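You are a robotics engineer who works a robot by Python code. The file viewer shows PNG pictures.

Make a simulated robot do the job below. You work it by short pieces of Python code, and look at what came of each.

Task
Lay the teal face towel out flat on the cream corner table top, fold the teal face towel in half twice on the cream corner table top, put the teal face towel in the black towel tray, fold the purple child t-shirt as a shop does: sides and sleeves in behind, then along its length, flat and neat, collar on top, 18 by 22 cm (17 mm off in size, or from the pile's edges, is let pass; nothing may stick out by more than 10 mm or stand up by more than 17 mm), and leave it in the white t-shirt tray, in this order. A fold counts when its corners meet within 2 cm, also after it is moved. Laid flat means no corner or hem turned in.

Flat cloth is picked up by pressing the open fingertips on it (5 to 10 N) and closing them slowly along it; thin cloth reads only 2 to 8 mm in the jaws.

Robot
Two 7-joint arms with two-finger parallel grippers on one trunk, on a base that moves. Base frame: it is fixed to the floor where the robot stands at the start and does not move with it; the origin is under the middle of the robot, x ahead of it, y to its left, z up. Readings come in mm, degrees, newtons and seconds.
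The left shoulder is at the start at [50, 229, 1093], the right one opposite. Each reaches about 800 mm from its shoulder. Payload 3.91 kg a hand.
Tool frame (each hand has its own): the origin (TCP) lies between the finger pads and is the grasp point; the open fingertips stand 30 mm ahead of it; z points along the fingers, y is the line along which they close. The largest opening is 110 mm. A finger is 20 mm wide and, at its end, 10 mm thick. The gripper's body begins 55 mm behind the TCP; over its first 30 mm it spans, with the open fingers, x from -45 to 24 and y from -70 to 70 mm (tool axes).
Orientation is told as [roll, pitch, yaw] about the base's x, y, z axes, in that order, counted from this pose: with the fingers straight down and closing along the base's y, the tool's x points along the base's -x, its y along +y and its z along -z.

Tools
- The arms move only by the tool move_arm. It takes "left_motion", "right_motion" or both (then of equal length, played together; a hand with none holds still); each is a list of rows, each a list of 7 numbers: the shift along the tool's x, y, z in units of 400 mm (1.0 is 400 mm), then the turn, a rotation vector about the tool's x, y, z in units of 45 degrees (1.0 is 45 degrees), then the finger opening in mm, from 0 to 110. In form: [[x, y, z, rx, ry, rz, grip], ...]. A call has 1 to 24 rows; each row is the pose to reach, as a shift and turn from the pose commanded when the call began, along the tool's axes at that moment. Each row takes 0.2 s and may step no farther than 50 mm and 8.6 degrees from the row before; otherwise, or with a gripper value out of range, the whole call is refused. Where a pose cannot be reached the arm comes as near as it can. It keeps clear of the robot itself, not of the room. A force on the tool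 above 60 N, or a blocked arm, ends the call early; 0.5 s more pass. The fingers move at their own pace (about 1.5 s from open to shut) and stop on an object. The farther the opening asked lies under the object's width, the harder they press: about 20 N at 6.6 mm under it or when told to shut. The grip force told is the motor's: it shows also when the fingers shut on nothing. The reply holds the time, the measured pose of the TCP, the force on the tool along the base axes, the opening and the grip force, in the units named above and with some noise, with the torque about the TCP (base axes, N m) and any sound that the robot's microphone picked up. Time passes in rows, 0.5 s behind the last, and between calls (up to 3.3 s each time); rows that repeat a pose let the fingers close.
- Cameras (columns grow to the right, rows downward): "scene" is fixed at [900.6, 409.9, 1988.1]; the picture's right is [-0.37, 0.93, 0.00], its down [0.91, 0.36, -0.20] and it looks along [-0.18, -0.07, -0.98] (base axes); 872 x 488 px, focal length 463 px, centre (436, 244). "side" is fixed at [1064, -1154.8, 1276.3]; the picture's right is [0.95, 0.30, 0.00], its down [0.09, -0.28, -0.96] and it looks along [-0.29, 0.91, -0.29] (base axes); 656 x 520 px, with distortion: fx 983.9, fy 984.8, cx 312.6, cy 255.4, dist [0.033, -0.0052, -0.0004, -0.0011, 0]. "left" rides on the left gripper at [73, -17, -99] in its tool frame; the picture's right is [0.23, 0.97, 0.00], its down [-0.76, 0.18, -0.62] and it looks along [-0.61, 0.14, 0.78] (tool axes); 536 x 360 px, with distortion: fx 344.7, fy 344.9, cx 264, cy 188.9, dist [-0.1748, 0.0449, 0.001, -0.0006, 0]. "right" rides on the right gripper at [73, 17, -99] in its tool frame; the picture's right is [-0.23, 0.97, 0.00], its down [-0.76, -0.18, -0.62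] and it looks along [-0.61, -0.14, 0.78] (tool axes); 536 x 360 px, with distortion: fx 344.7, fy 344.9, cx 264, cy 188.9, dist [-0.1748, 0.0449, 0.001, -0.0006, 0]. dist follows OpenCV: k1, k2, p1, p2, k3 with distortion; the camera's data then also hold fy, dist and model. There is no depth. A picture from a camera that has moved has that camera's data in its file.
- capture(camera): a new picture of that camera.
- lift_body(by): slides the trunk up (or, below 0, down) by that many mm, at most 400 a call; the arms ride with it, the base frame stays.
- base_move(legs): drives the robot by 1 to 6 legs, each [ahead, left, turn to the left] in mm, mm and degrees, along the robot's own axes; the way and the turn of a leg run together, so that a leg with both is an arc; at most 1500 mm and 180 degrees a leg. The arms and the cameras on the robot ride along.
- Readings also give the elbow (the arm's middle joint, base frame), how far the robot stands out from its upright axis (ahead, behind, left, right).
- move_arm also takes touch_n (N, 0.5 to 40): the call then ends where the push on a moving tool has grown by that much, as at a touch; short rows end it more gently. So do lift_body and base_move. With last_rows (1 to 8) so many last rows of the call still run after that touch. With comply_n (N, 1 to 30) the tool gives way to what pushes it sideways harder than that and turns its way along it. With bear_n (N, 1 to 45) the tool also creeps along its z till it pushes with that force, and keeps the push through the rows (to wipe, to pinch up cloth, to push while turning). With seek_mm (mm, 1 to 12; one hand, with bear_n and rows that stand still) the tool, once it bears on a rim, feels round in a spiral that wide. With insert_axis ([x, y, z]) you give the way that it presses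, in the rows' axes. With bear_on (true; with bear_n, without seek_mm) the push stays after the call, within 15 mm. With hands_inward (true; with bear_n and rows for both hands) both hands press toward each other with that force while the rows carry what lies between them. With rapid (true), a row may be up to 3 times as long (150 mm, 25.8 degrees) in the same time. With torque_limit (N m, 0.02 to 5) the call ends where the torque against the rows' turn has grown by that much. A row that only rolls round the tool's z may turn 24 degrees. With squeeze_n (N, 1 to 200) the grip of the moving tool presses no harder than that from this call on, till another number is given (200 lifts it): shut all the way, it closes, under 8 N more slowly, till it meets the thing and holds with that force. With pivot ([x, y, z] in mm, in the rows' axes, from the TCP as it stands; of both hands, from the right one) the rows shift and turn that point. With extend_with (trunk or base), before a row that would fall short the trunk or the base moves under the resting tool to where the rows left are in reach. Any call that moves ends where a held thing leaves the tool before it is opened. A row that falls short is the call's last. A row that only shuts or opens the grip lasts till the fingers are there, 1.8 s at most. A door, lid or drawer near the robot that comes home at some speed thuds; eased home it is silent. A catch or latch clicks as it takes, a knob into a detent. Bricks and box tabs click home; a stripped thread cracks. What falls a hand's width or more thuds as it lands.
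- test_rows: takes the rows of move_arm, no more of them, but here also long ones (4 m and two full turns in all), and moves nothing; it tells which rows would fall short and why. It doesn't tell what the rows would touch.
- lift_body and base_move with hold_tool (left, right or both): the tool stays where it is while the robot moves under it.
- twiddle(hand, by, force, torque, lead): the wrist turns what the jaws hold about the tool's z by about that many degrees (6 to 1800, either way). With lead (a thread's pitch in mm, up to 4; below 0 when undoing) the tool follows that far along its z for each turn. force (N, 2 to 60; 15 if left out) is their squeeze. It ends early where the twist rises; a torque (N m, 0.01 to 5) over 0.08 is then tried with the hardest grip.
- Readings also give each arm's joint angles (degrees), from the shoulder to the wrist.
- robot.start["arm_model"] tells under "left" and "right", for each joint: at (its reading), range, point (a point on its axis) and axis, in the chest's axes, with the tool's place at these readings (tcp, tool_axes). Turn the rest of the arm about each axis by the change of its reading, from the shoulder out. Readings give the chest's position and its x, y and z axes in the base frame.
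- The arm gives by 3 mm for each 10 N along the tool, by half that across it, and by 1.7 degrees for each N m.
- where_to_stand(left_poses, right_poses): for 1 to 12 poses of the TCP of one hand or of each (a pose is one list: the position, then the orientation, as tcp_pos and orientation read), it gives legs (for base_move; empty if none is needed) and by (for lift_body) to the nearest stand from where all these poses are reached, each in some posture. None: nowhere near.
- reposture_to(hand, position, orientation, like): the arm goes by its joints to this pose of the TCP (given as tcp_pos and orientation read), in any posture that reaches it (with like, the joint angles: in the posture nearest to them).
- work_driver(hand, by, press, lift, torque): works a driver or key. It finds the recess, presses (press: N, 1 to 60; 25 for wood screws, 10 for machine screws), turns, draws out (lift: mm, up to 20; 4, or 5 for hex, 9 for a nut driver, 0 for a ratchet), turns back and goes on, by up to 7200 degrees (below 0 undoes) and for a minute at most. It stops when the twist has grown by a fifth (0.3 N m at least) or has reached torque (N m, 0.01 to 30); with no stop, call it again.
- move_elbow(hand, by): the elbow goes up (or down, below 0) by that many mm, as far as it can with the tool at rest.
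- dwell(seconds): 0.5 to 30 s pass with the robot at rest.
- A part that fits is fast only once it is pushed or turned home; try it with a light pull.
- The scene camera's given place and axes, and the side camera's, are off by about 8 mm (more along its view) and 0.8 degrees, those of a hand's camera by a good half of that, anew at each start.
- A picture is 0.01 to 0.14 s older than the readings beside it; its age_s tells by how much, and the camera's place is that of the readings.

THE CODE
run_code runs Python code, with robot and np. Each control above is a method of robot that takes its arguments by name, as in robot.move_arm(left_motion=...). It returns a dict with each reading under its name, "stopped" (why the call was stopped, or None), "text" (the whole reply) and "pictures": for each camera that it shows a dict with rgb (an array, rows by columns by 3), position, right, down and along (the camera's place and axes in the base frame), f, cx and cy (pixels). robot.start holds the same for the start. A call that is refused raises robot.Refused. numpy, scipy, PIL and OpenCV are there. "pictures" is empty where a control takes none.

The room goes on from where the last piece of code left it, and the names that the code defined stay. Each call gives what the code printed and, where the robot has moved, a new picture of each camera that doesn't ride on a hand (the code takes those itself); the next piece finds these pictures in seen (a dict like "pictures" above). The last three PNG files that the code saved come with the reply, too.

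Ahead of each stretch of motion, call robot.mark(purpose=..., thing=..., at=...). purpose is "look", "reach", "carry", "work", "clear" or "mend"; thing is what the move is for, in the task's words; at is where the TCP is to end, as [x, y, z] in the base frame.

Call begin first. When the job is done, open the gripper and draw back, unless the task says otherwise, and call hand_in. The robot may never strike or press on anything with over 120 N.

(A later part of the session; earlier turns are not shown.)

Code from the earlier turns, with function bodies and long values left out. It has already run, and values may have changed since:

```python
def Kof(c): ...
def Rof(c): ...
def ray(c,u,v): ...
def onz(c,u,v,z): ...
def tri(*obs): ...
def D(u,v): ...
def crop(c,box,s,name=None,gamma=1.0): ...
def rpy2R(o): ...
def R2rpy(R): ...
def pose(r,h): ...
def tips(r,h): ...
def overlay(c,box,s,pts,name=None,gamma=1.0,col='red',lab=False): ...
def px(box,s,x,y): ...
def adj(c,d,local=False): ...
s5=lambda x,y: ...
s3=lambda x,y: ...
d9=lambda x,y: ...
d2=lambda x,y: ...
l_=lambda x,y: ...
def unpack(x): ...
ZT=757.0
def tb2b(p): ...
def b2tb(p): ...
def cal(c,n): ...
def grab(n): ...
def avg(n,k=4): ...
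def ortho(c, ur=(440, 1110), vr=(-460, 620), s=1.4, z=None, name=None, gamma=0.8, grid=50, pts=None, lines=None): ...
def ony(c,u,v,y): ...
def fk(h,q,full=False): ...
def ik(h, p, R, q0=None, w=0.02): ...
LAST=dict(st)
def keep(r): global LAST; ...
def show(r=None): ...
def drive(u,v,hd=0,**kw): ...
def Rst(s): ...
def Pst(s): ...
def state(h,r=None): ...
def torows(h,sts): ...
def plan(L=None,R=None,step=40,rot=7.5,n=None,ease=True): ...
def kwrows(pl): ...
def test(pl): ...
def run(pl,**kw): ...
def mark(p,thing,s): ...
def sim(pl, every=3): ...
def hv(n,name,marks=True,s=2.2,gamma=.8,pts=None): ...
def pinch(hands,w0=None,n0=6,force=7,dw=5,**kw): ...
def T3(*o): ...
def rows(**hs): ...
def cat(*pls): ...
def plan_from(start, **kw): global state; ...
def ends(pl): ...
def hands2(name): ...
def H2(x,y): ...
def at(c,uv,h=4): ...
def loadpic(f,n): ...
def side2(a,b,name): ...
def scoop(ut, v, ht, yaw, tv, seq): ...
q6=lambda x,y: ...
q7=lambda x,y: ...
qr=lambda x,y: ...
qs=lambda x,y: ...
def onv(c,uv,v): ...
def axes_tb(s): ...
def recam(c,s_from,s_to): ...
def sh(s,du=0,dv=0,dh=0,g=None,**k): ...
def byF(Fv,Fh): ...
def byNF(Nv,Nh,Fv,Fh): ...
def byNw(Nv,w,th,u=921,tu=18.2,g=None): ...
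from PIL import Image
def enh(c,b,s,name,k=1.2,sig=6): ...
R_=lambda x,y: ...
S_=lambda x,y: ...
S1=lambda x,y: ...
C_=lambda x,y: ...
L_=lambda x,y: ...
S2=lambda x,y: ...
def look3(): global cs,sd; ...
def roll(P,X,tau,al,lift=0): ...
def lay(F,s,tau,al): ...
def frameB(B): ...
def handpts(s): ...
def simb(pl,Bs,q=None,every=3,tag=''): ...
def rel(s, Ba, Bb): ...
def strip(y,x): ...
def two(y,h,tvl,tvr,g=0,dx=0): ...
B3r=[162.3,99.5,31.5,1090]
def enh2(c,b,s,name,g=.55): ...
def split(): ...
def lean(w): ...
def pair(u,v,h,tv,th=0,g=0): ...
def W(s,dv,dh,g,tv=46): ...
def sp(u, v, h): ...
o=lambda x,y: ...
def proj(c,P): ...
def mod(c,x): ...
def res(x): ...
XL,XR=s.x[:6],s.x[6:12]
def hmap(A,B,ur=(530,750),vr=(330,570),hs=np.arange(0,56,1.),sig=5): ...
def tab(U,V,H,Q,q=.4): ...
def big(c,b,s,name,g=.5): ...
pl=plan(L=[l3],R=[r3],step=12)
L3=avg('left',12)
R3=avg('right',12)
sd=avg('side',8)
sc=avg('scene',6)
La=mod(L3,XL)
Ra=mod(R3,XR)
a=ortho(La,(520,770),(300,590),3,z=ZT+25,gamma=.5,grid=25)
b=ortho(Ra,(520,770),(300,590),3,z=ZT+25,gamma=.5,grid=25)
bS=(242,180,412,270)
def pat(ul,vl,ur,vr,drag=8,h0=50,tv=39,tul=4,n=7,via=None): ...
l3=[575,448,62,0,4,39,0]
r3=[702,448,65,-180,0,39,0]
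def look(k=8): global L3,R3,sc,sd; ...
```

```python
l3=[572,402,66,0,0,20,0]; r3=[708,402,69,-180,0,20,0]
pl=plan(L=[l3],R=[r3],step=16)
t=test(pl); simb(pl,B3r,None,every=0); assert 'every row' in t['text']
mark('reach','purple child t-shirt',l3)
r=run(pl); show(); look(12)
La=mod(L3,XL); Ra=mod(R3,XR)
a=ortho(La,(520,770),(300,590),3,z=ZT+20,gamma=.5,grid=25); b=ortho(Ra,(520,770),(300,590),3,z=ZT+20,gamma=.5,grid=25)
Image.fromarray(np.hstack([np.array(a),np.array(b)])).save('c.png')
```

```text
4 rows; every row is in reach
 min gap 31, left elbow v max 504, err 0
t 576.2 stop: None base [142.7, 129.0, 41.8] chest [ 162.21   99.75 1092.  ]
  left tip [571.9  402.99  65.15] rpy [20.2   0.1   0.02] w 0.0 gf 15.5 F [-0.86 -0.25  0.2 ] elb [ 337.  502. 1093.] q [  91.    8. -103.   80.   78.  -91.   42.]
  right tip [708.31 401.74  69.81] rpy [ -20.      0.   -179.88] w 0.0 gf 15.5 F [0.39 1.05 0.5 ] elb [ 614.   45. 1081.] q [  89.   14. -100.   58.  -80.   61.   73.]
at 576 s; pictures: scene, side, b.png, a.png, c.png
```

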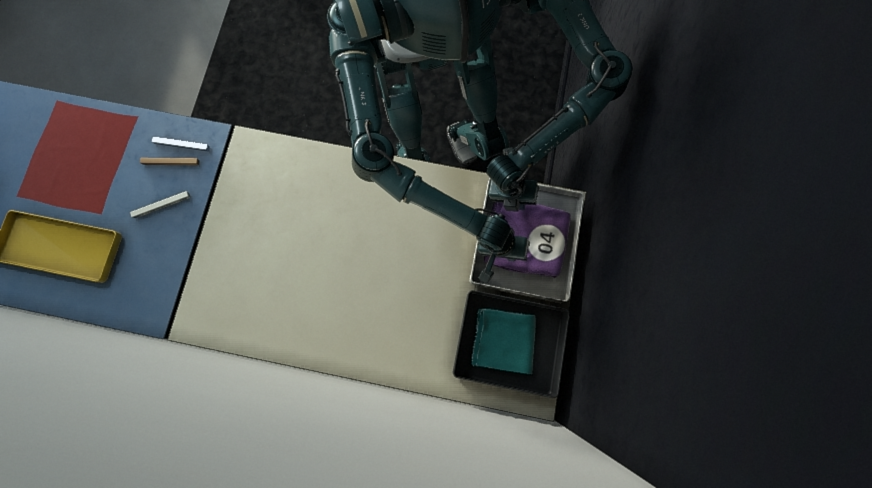

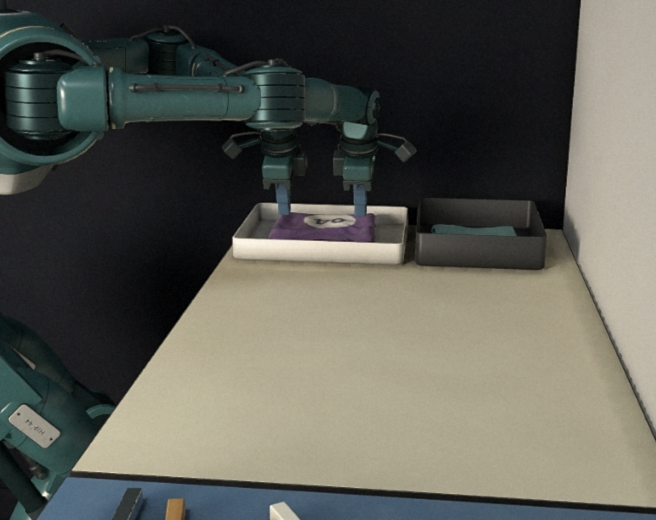

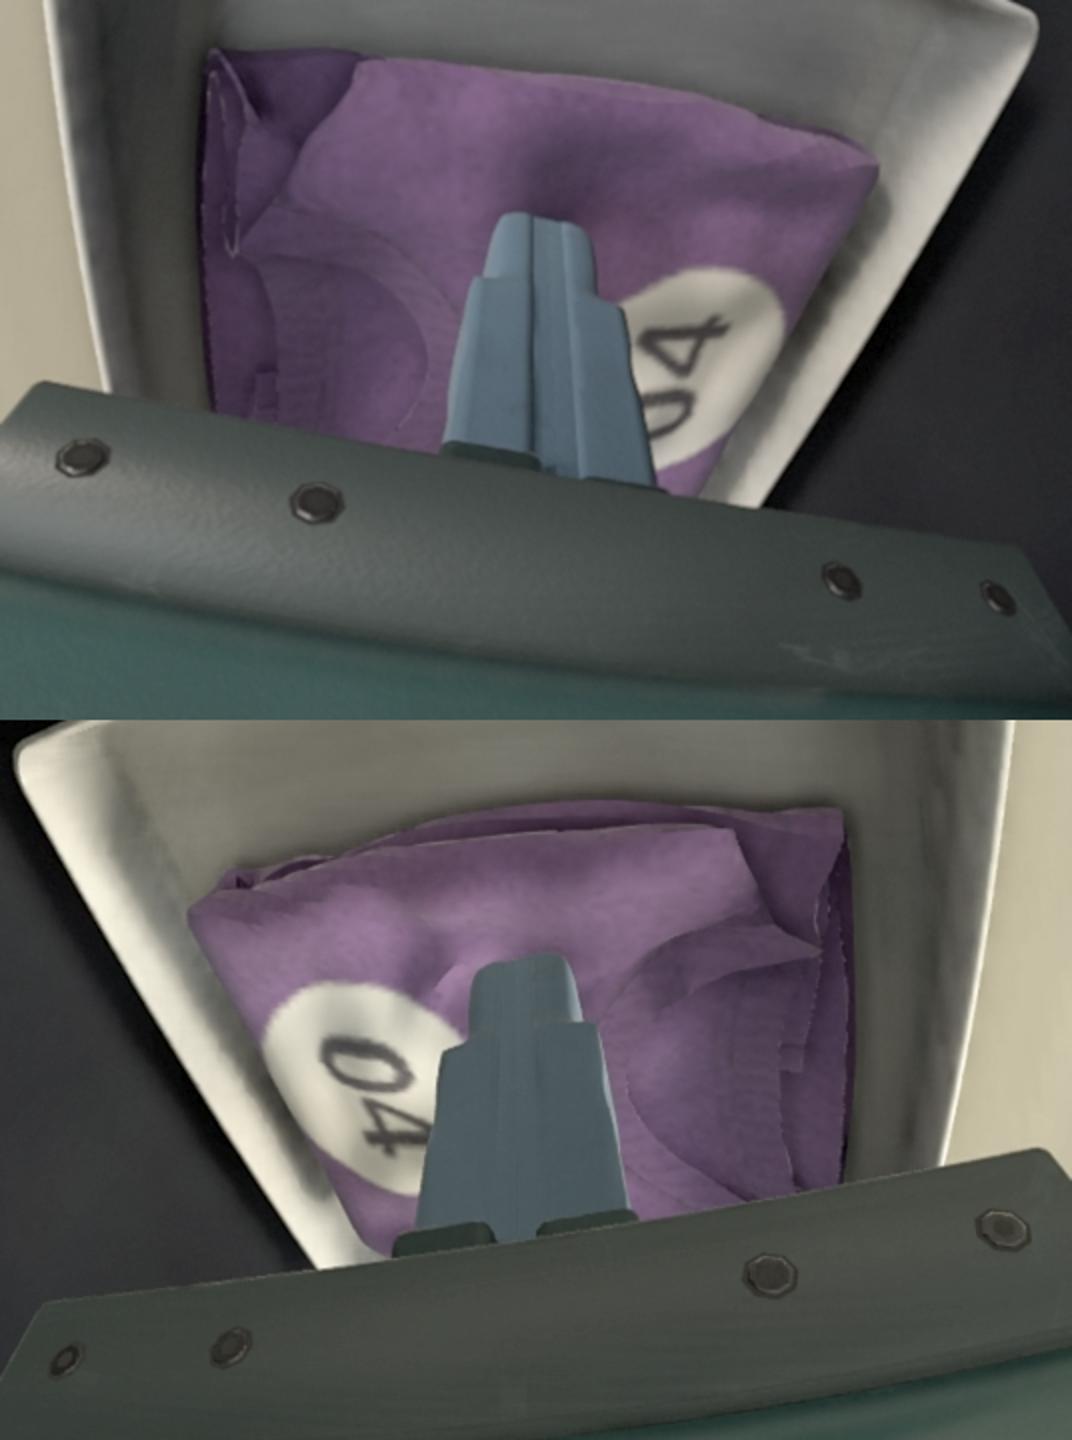

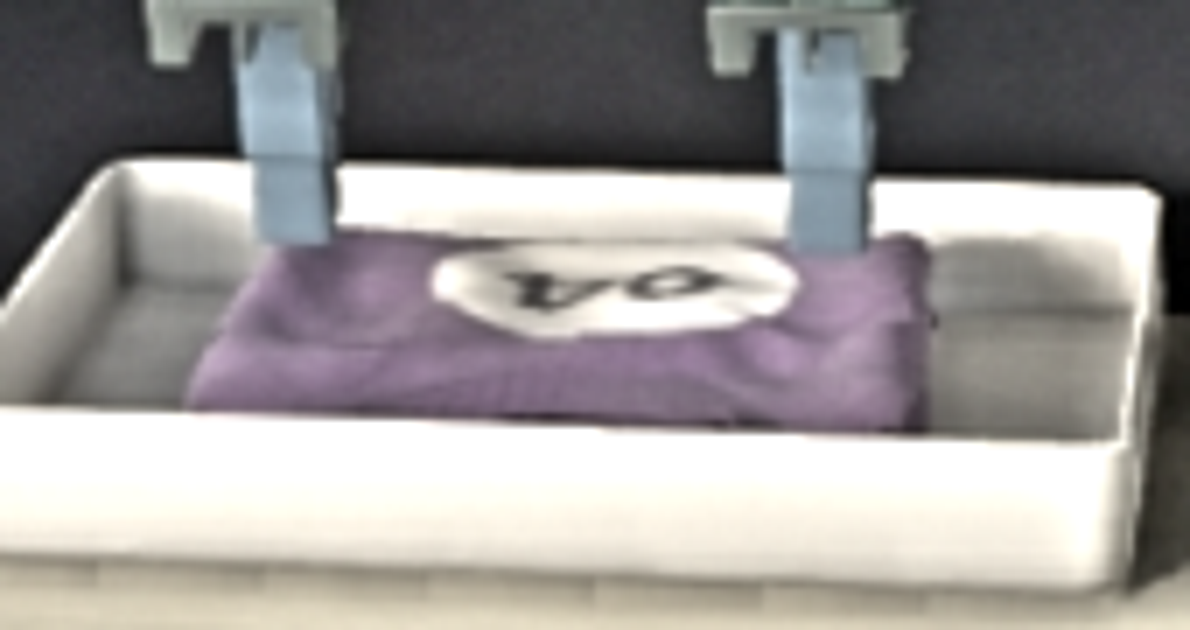

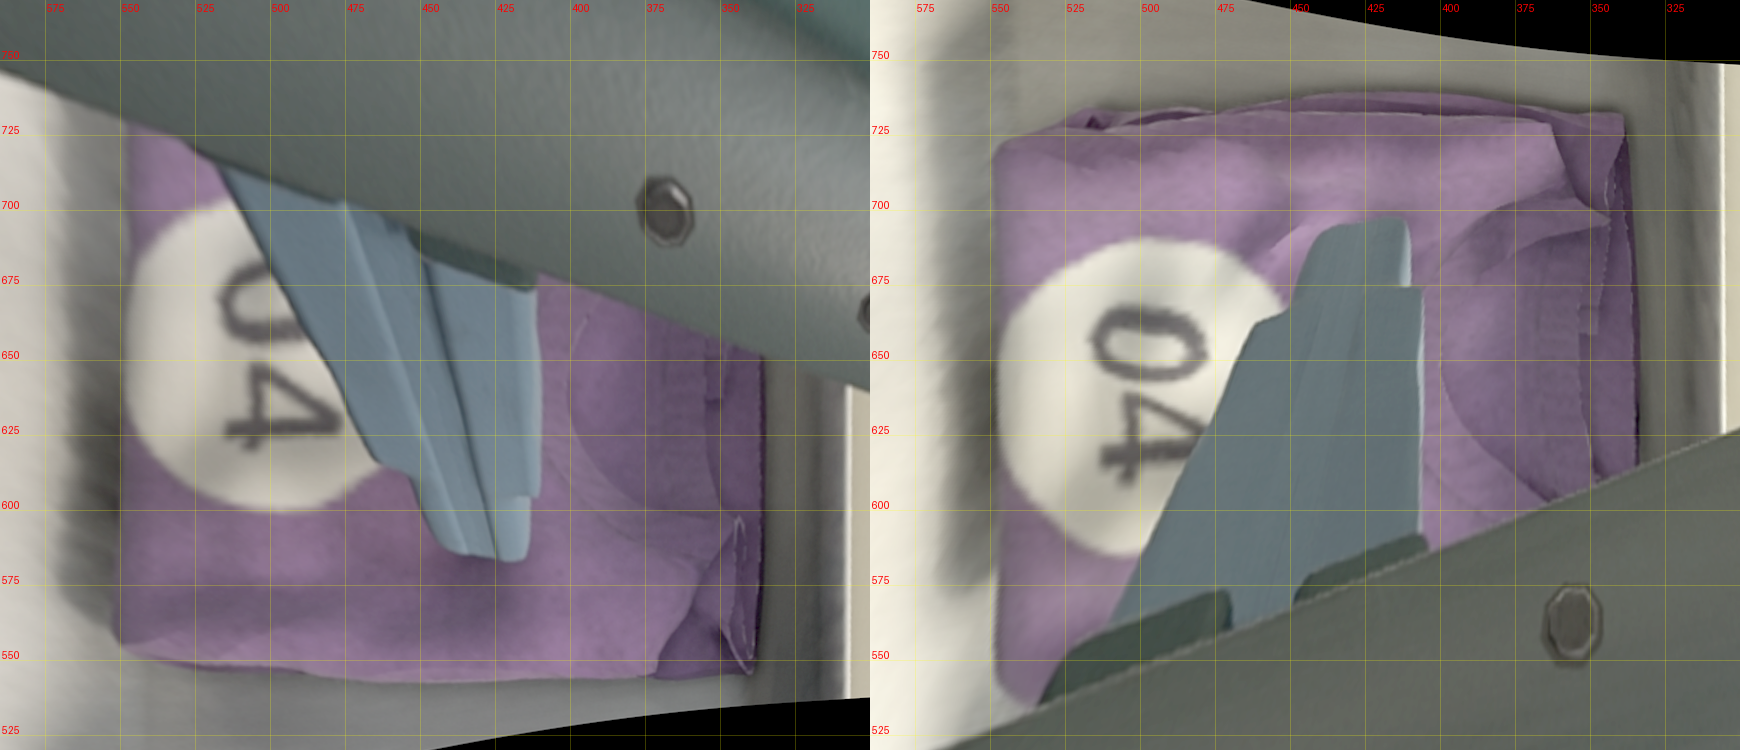

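```python
a=ortho(L3,(530,650),(315,435),6,z=ZT+12,gamma=.42,grid=10); b=ortho(R3,(635,755),(315,435),6,z=ZT+15,gamma=.42,grid=10)
Image.fromarray(np.hstack([np.array(a),np.array(b)])).save('a.png')
a=ortho(L3,(530,650),(315,435),6,z=ZT+24,gamma=.42,grid=10); b=ortho(R3,(635,755),(315,435),6,z=ZT+27,gamma=.42,grid=10)
Image.fromarray(np.hstack([np.array(a),np.array(b)])).save('b.png')
print(b2tb(L3['position'])-[0,0,ZT],b2tb(R3['position'])-[0,0,ZT])
U,V,H,Q=hmap(La,Ra); tab(U,V,H,Q,.45)
```

```text
[502.31 341.6  180.91] [777.93 344.47 182.88]
   v 550 535 520 505 490 475 460 445 430 415 400 385 370 355 340
730     5   4  23   .   1   .   .   .   .   .   .  52  46   .   .
715    22  25  22  16   7   6   .  10   6   .   .  23  23   .   .
700    41  27  46   .  29  27  28  11   8   9   .   8   2   .   .
685    50  52  31  30  29  43  29  29   .  10   .  39  39   .   .
670    45  55  31  28  46  44   .   .   .   0   .  13  15   .   .
655    44  27  30  41  48  48   .   .   .   .  13  14  14   .   7
640    41  20  26  41  24  40   .   .   .   .  10   8  45   8   9
625    40  47  27  25  24   .   .   .   .   .  12  13   8   4   4
610    40  42  27   6  52  52   .   .   .   1   .  13   .   5  12
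595    31  53  28  28  41  36  37   .   .   4  11   3   6   7   .
580    44  52  29  15  40  37  49   .   .  17  10   .  19  44   .
565    43   8  49  31  25  24  22  11  11   .   .  43  19   .   .
550    36   .  14  10   2   7   6   .   .   .  22  28  27  26   .
at 576 s; pictures: a.png, b.png
```

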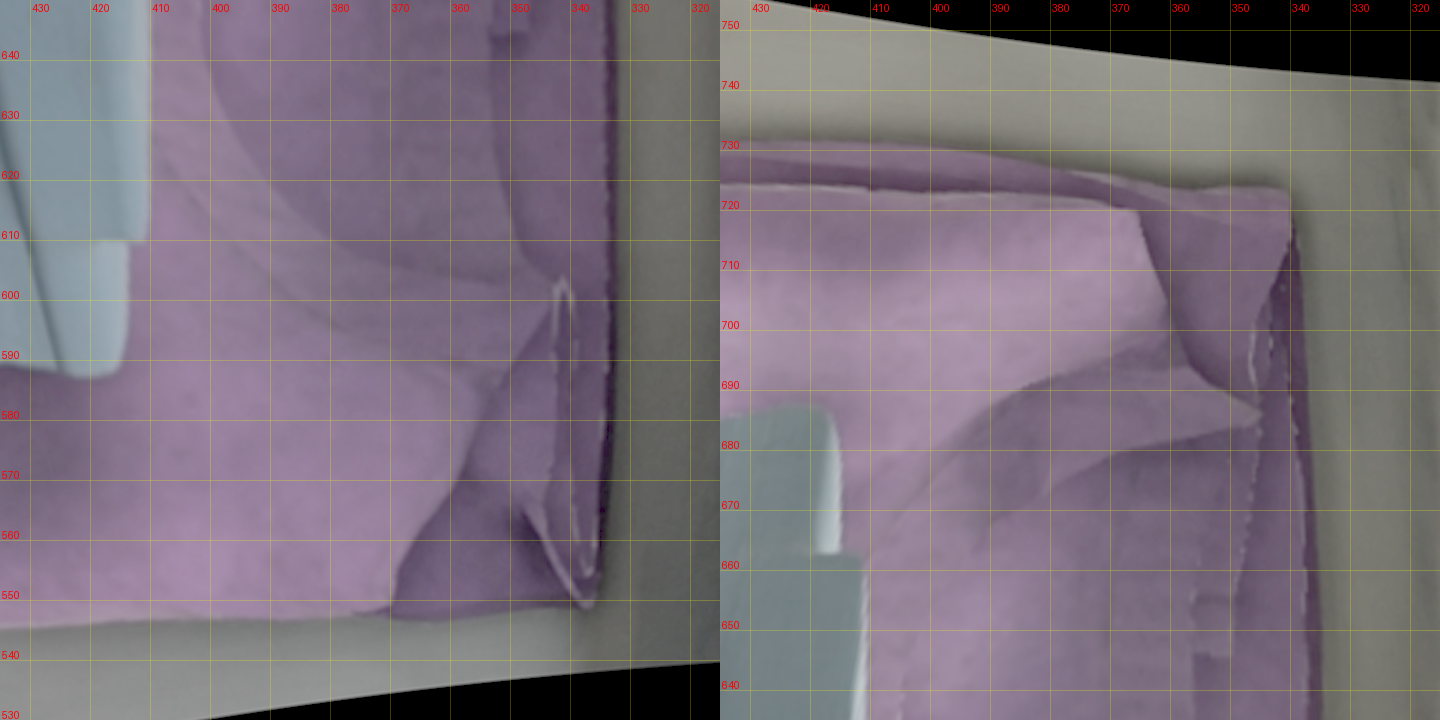

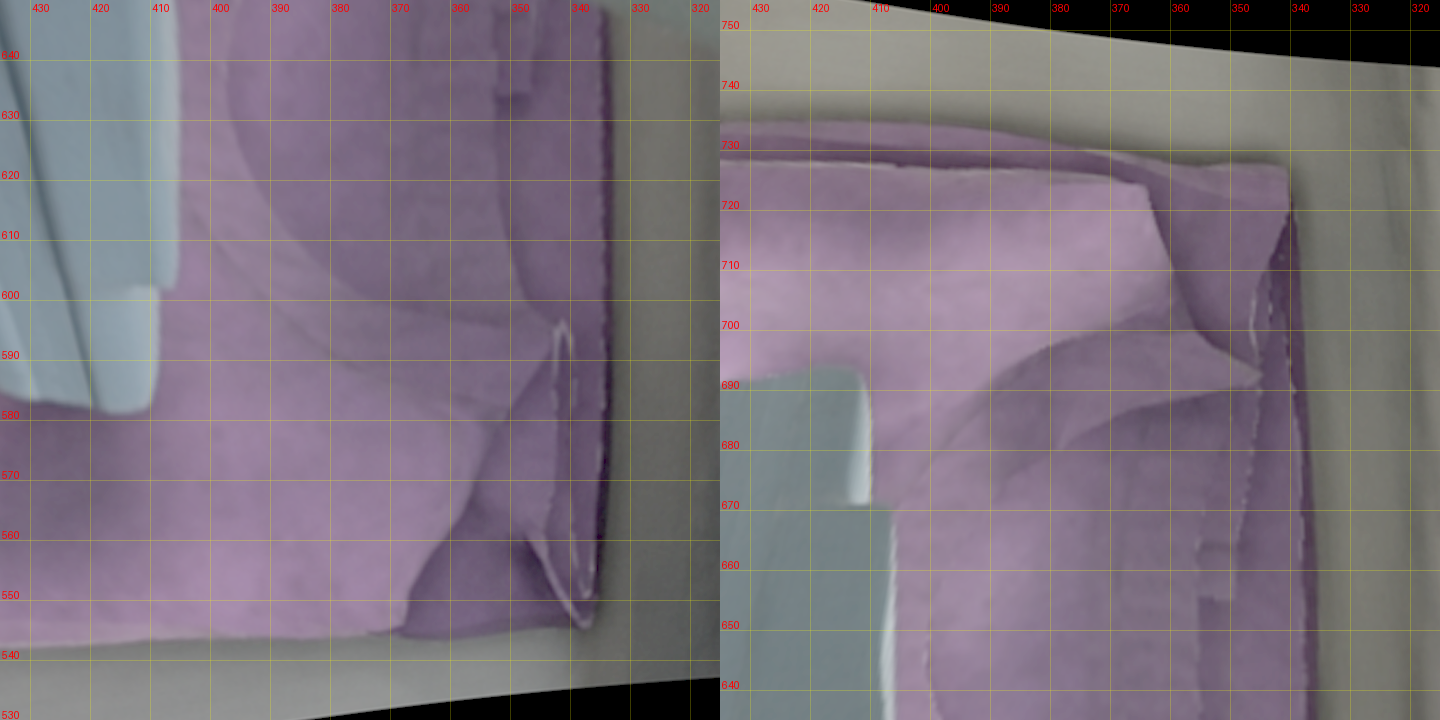

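```python
l1=[561,371,42,0,0,7.5,46]; r1=[712,372.5,45,-180,0,7.5,46]
l2=[561,371,6,0,0,7.5,46]; r2=[712,372.5,9,-180,0,7.5,46]
pl=plan(L=[[564,378,54,0,0,10,44],l1],R=[[711,379,57,-180,0,10,44],r1],step=10,rot=4)
p2=plan_from(ends(pl),L=[l2],R=[r2],step=4,ease=False)
t=test(cat(pl,p2)); simb(cat(pl,p2),B3r,None,every=0); assert 'every row' in t['text'],t['text']
mark('reach','purple child t-shirt',[561,371,12,0,0,7.5,46])
run(pl); r=run(plan(L=[l2],R=[r2],step=4,ease=False),touch_n=4); show(); look()
```

```text
15 rows; every row is in reach
 min gap 34, left elbow v max 519, err 0
STOPPED stopped in row 10 (right hand): the force on the tool changed by as much as was asked; the commanded pose now lies on the row's line, as far along as the tool got
t 580.5 stop: stopped in row 10 (right hand): the force on the tool changed by as much as was asked; the commanded pose now lies on the row's line, as far along as the tool got base [142.7, 129.0, 41.8] chest [ 161.87   99.61 1092.  ]
  left tip [560.71 370.68  13.15] rpy [7.4  0.1  0.02] w 46.8 gf 0.1 F [-0.57  0.21  2.5 ] elb [ 324.  516. 1052.] q [  83.   11. -100.   82.   79.  -83.   41.]
  right tip [711.79 372.88  16.34] rpy [  -7.2     0.2  -179.88] w 44.9 gf 0.1 F [0.04 1.31 2.3 ] elb [ 598.   75. 1062.] q [  85.    7. -104.   47.  -81.   69.   70.]
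at 581 s; pictures: scene, side, b.png, a.png, c.png
```

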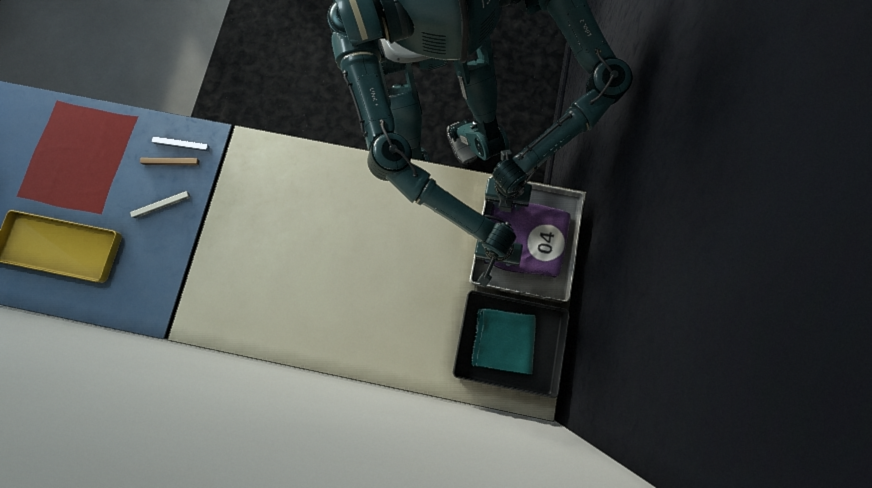

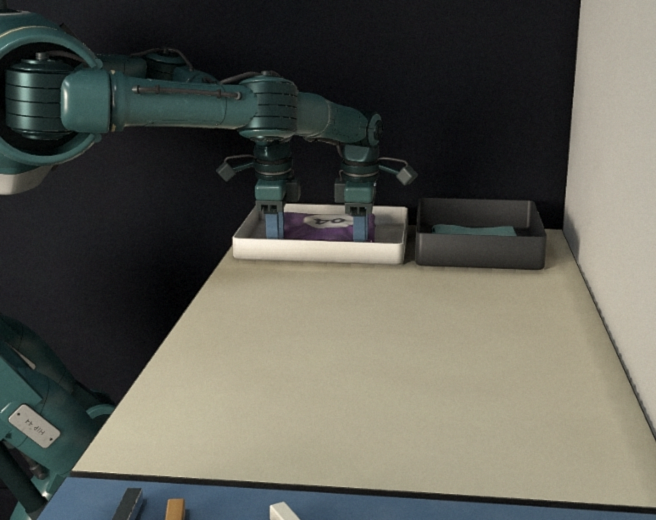

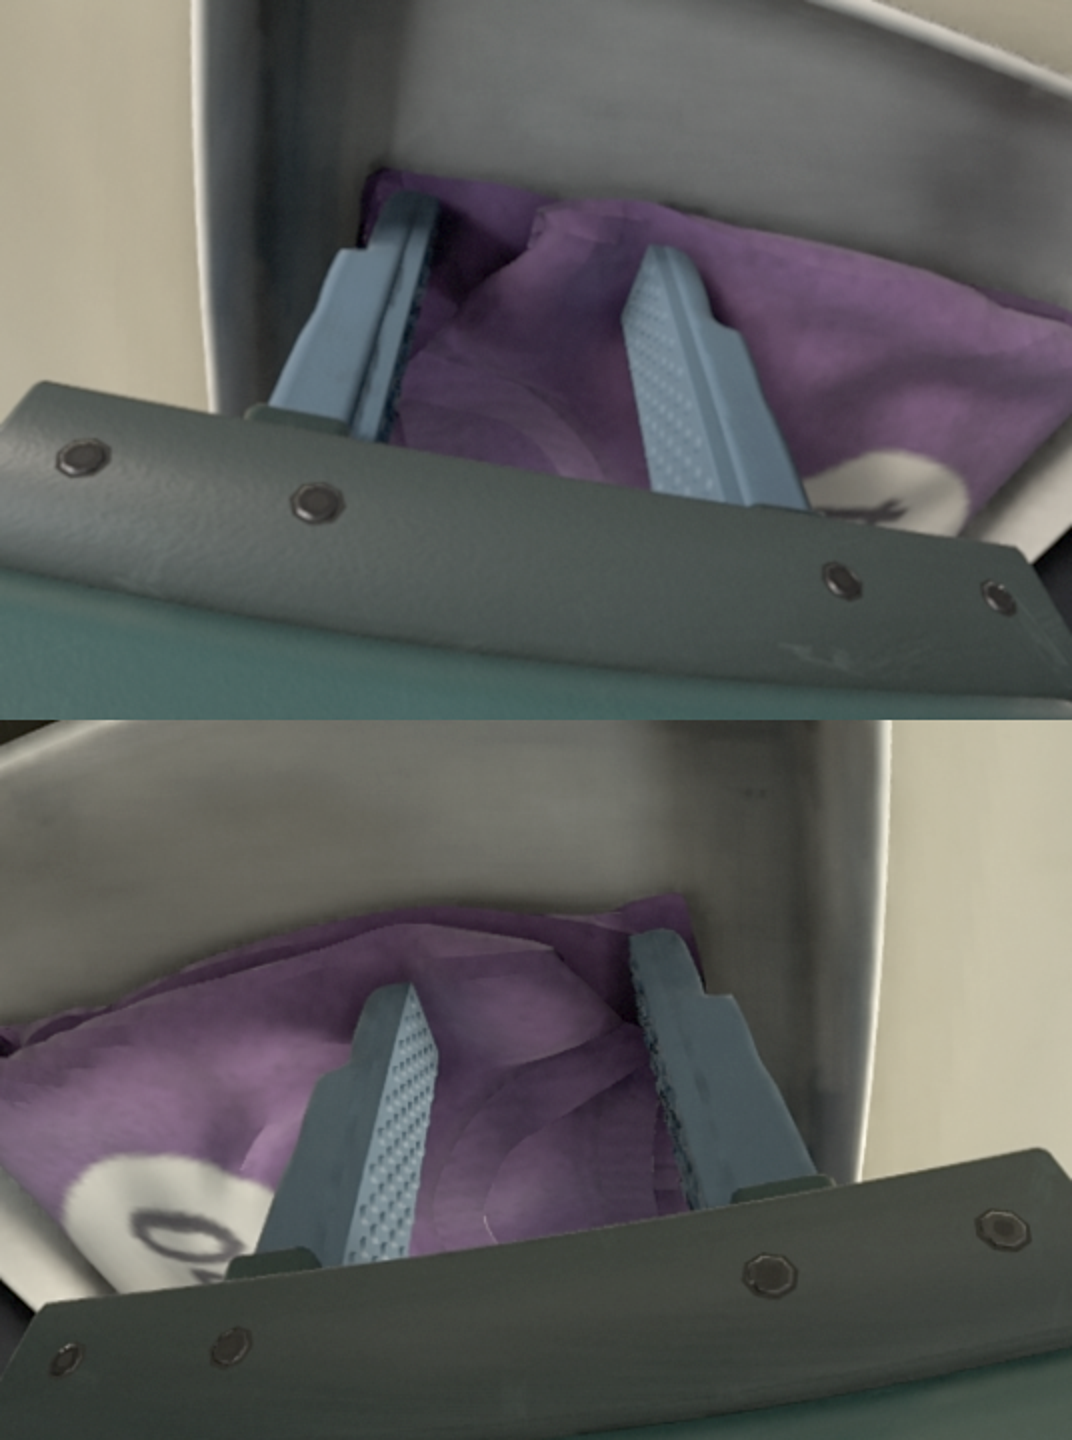

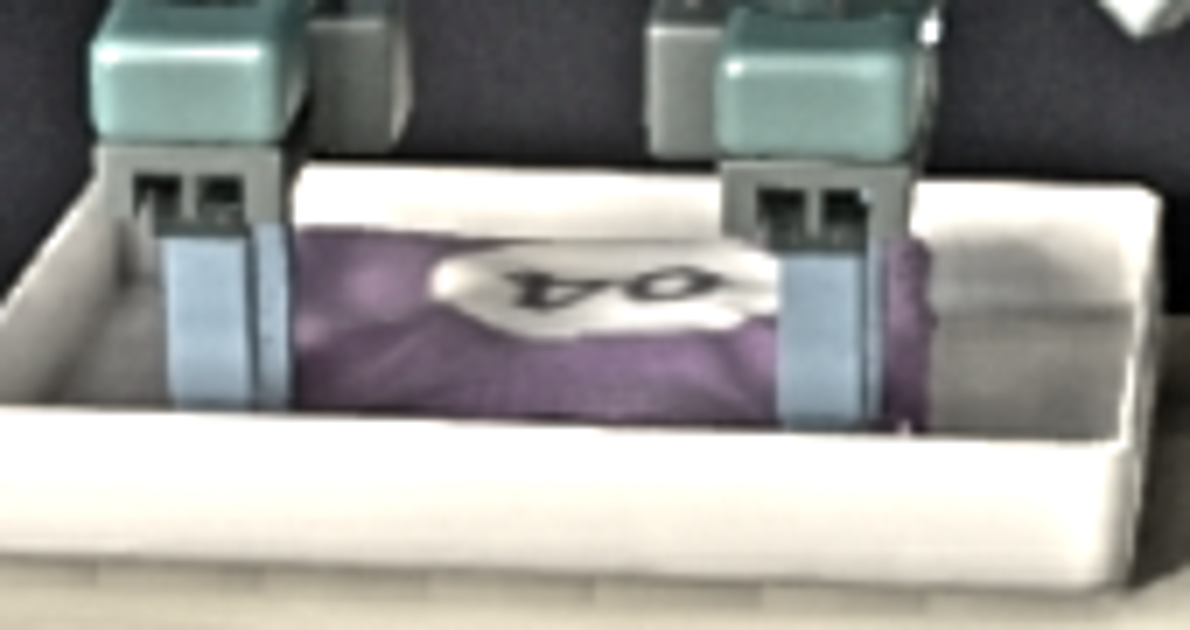

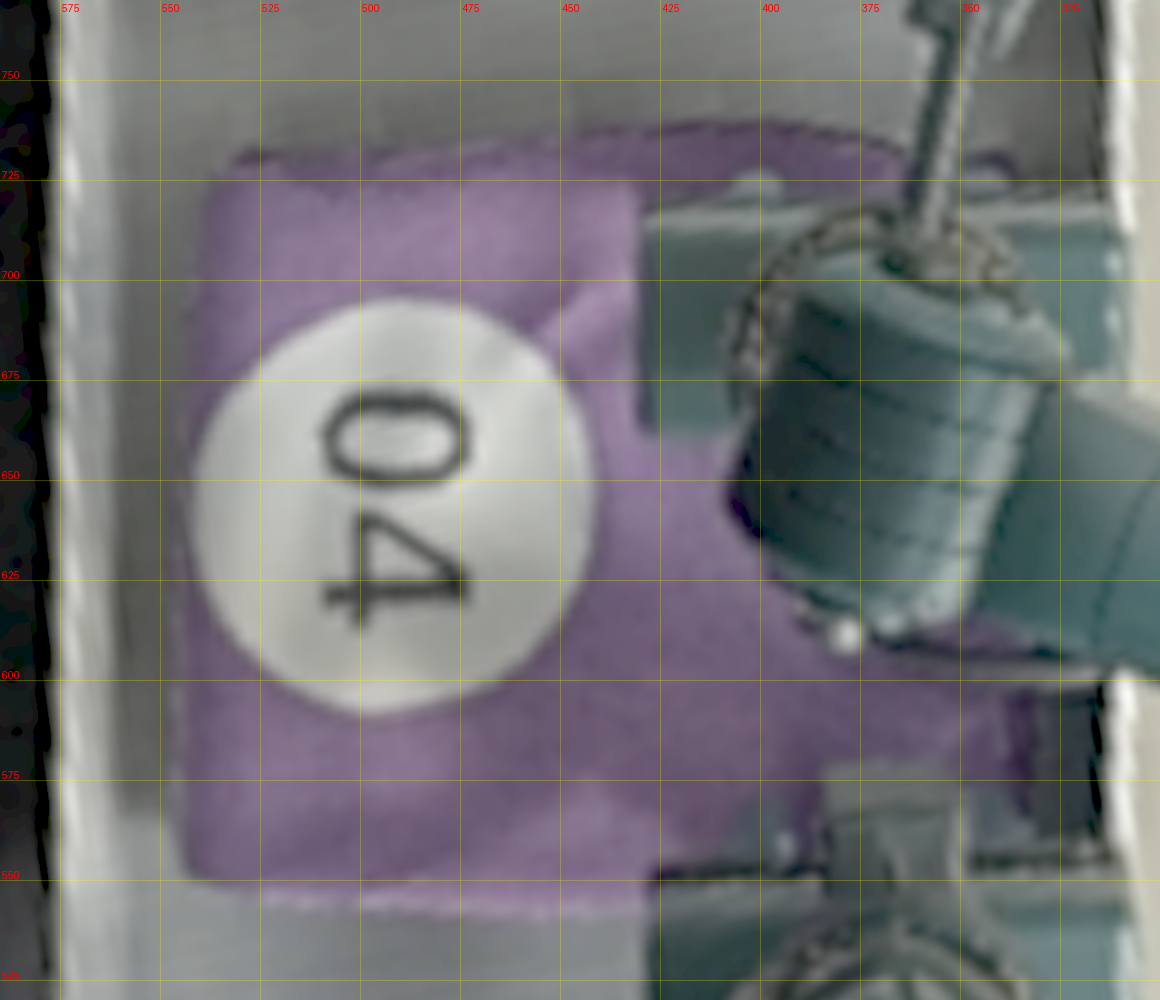

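```python
print([k for k in LAST.keys()])
for h in ('left','right'):
    T=[];Fs=[]
    for i in range(10):
        c=robot.capture(camera=h); 
        ks=[k for k in c if 'torque' in k and h in k]
        if ks: T.append(c[ks[0]]); Fs.append(c[h+'_force'] if h+'_force' in c else 0)
    print(h,ks,b2tb(np.mean(T,0)) if T else None,np.mean(Fs,0) if T else None)
print(r['text'][:1500])
```

```text
['stopped', 'text', 'clock', 'left_tcp_pos', 'left_orientation', 'left_force', 'left_moment', 'left_grip_width', 'left_grasp_force', 'left_joint angles', 'left_elbow', 'right_tcp_pos', 'right_orientation', 'right_force', 'right_moment', 'right_grip_width', 'right_grasp_force', 'right_joint angles', 'right_elbow', "left joints allow a turn about the tool's z of", "right joints allow a turn about the tool's z of", 'trunk travel left (down, up)', 'robot x, y, heading', 'stands out', 'chest position', 'chest axes', 'stopped in row 10 (right hand)']
left [] None None
right [] None None
clock: 580.5
left_tcp_pos: [486.3, 461.0, 799.9]
left_orientation: [7.4, 0.1, 10.3]
left_force: [-0.6, 0.1, 2.5]
left_moment: [0.02, -0.09, -0.01]
left_grip_width: 46.8
left_grasp_force: 0.1
left_joint angles: [83.2, 11.1, -99.9, 81.5, 79.4, -82.9, 40.9]
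left_elbow: [226.9, 565.2, 1052.1]
right_tcp_pos: [634.4, 490.2, 803.1]
right_orientation: [-7.2, 0.2, -169.6]
right_force: [-0.2, 1.3, 2.3]
right_moment: [-0.18, -0.02, 0.0]
right_grip_width: 44.9
right_grasp_force: 0.1
right_joint angles: [85.4, 7.3, -104.5, 47.1, -80.7, 69.0, 70.3]
right_elbow: [575.2, 180.8, 1062.0]
left joints allow a turn about the tool's z of: [210.0, -130.0]
right joints allow a turn about the tool's z of: [100.0, -240.0]
trunk travel left (down, up): [-312.0, 191.0]
robot x, y, heading: [142.7, 129.0, 41.8]
stands out: [680.0, 300.0, 330.0, 320.0]
chest position: [141.5, 126.9, 1092.0]
chest axes: [[0.7442, 0.668, 0.0004], [-0.668, 0.7442, -0.0001], [-0.0003, -0.0002, 1.0]]
stopped in row 10 (right hand): the force on the tool changed by as much as was asked; the commanded pose now lies on the row's line, as far along as the tool got
at 581 s; pictures: none, as the robot has not moved
```

```python
l=state('left'); r_=state('right')
def mv(s,du,dv,dh,g): return [s[0]+du,s[1]+dv,s[2]+dh,s[3],s[4],s[5],g]
pl=rows(left=[mv(l,.5,-2,0,46),mv(l,1.2,-4,0,36),mv(l,1.5,-5,0,36),mv(l,1.5,-5,0,36)],
        right=[mv(r_,-1,-2,0,46),mv(r_,-2.2,-4,0,36),mv(r_,-3,-5,0,36),mv(r_,-3,-5,0,36)])
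mark('work','purple child t-shirt',pl['left'][-1])
r=run(pl); show(); look()
```

```text
t 582.3 stop: None base [142.7, 129.0, 41.8] chest [ 161.99   99.69 1092.  ]
  left tip [561.93 365.84  13.14] rpy [ 7.3  -0.    0.02] w 33.9 gf 0.5 F [-0.63 -0.09  1.4 ] elb [ 326.  512. 1052.] q [  83.   10. -100.   81.   79.  -83.   41.]
  right tip [708.92 367.66  15.96] rpy [  -7.6    -0.3  -179.88] w 34.7 gf 0.5 F [0.4  1.65 2.4 ] elb [ 603.   68. 1063.] q [  86.    9. -104.   50.  -81.   68.   71.]
at 582 s; pictures: scene, side, b.png, a.png, c.png
```

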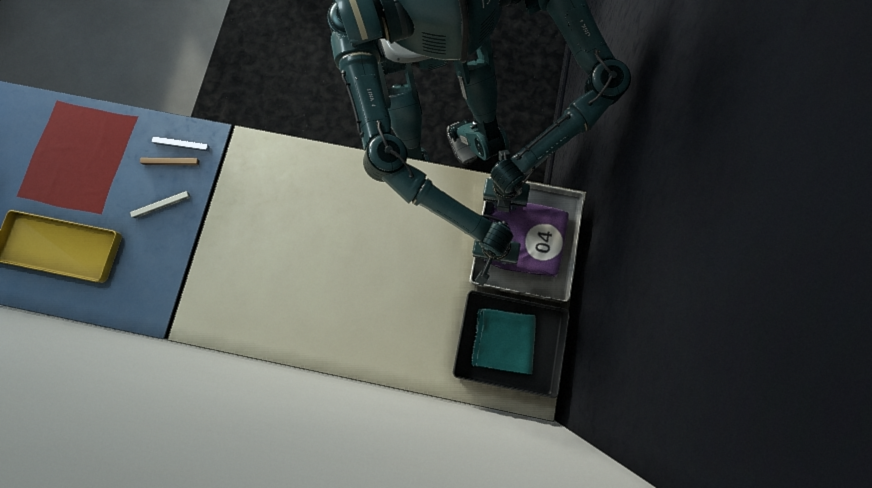

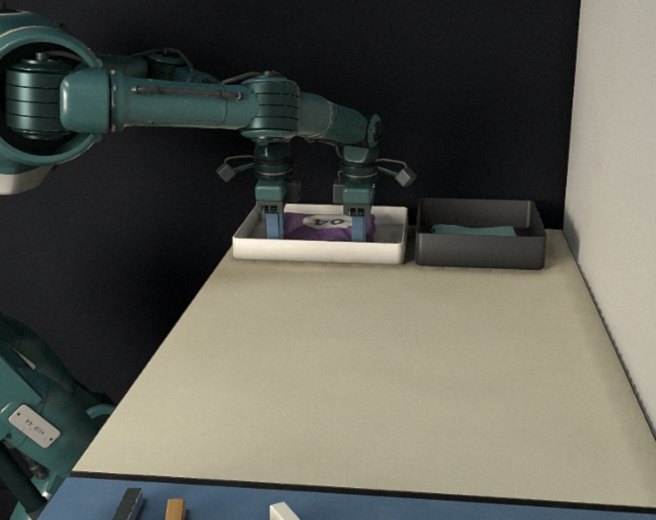

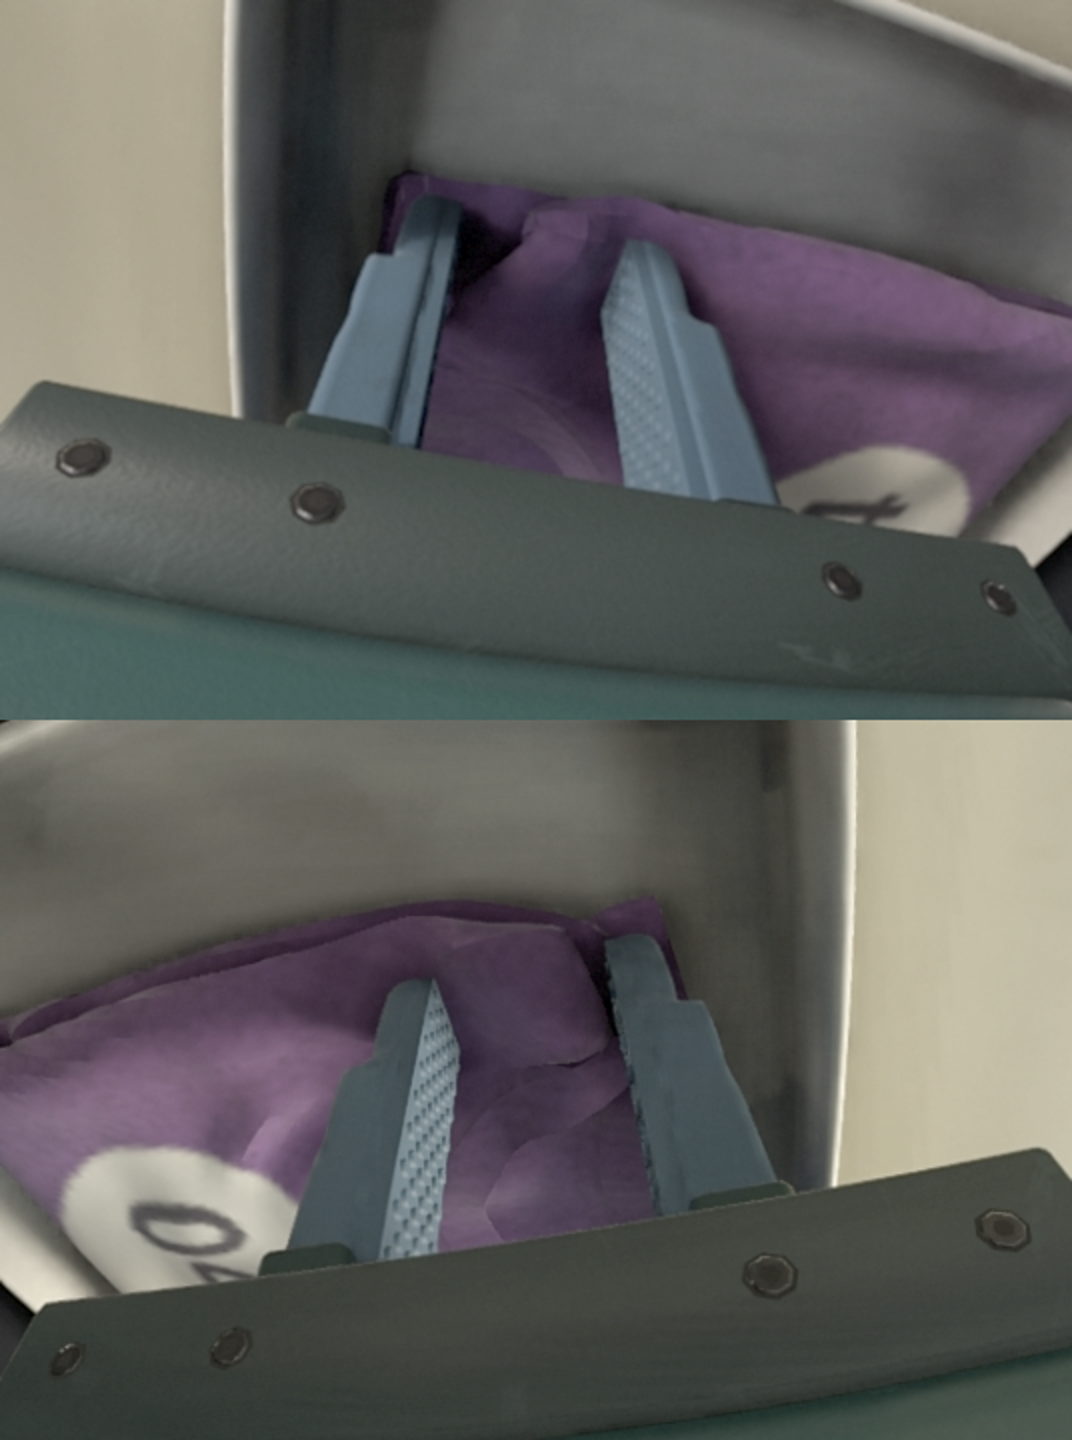

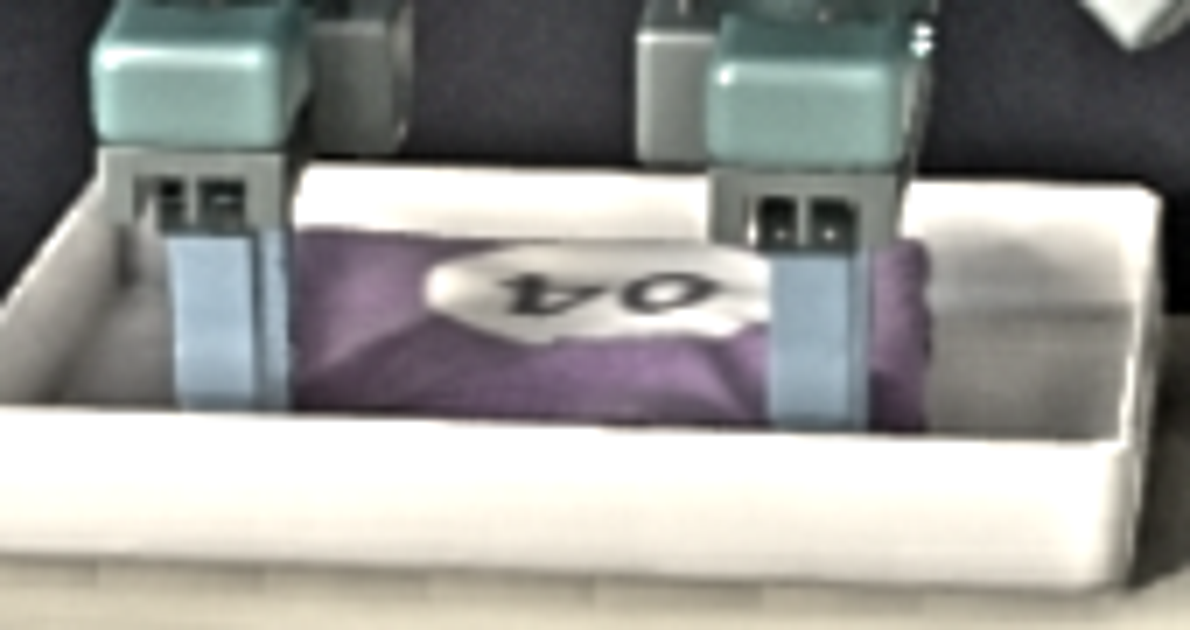

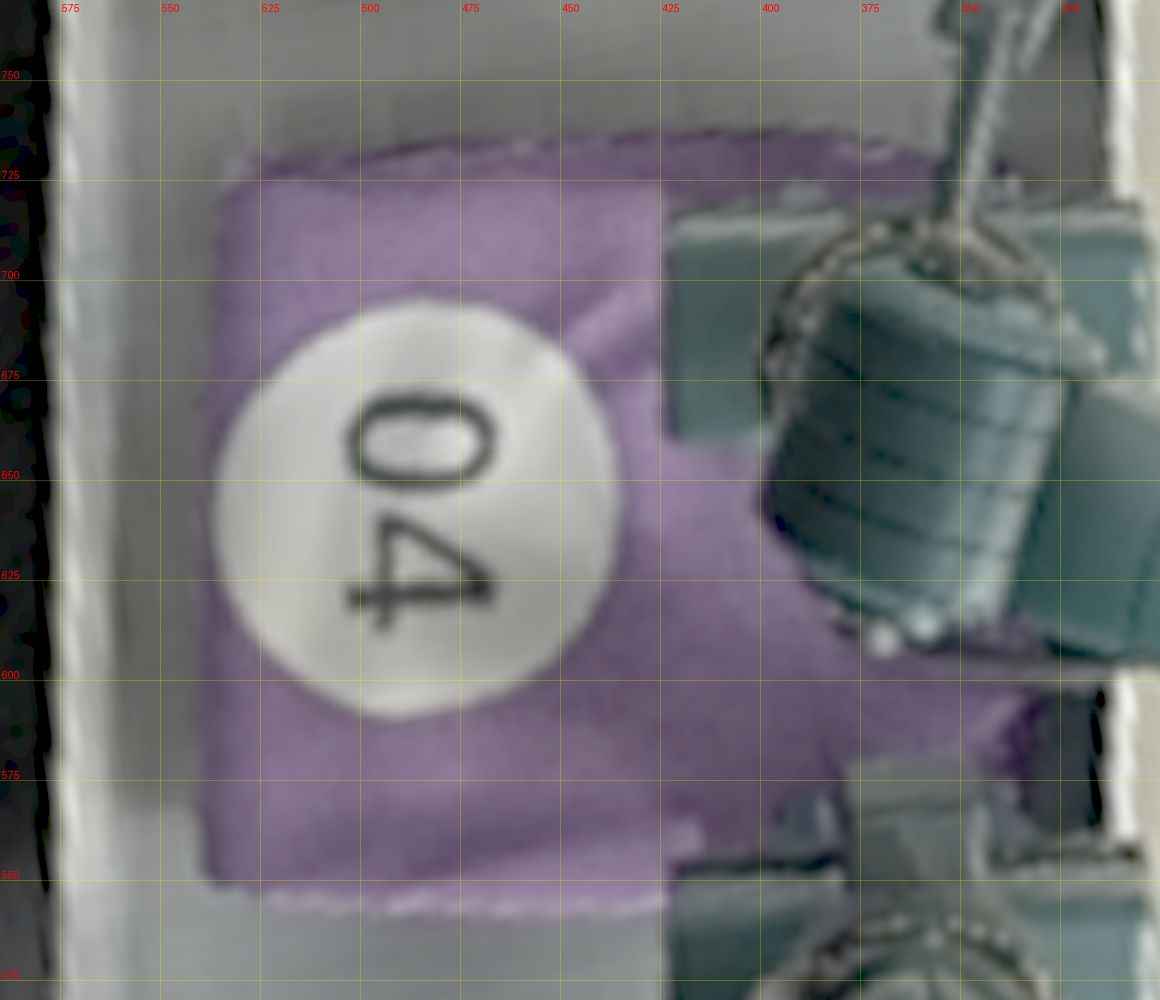

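```python
l=state('left'); r_=state('right')
l3=[566,385,92,0,0,20,60]; r3=[712,385,95,-180,0,20,60]
pl=plan(L=[[562,365,40,0,0,8.5,36],l3],R=[[709,367,43,-180,0,8.5,36],r3],step=14)
t=test(pl); simb(pl,B3r,None,every=0); assert 'every row' in t['text'],t['text']
mark('clear','purple child t-shirt',l3)
r=run(pl); show(); look(16)
La=mod(L3,XL); Ra=mod(R3,XR)
a=ortho(La,(520,770),(300,590),3,z=ZT+20,gamma=.5,grid=25); b=ortho(Ra,(520,770),(300,590),3,z=ZT+20,gamma=.5,grid=25)
Image.fromarray(np.hstack([np.array(a),np.array(b)])).save('a.png')
U,V,H,Q=hmap(La,Ra); tab(U,V,H,Q,.45)
```

```text
7 rows; every row is in reach
 min gap 42, left elbow v max 514, err 0
t 584.2 stop: None base [142.7, 129.0, 41.8] chest [ 161.93   99.91 1092.7 ]
  left tip [567.22 384.76  91.75] rpy [20.2  -0.1  -0.28] w 59.7 gf 0.0 F [-0.95 -0.74  0.4 ] elb [ 339.  500. 1104.] q [  93.    7. -100.   83.   79.  -94.   44.]
  right tip [711.38 385.81  94.93] rpy [-20.1    0.2  179.72] w 60.1 gf 0.1 F [0.21 1.18 0.6 ] elb [ 621.   26. 1095.] q [ 91.  18. -99.  63. -80.  63.  75.]
   v 550 535 520 505 490 475 460 445 430 415 400 385 370 355 340
730     .   1  14  38   1   .  13   8   4   .   .   .  30   0   2
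715     .   .  36  35  37  30  23  11  12   6   6   .  16  40   .
700     .   .   7  30  29  29  28  44  26  19   .   .   .   .   .
685     .   .   .  10  26  28  28  27  21  20  19  19   .   .   .
670     .   .   .  12   0  29  28  26  24  20  19  15   .   .   .
655     .   .   .   .   0   3  28  26  25  19  17  14  30   .   .
640    33   .   .   .   2   4  24  27  26  26   9   8  26  34   .
625    53  36  43   .   2  25  25  26  26  25  11  11   .   7  49
610    45  36   .   3   4  25  27  27  25  24  19  18   .   .  39
595    27   .   .  28  28  26  26  26  23  54  20  18   .   .   .
580     .   .  11  13  27  25  44  23  21  25  19  34   9  27   6
565     .   .   9  31   6  26  47  22  36  21   .   3   8  36   0
550     .   .   9  33  31  32  27  23  18  13   9   5   4   .   .
at 584 s; pictures: scene, side, b.png, c.png, a.png
```

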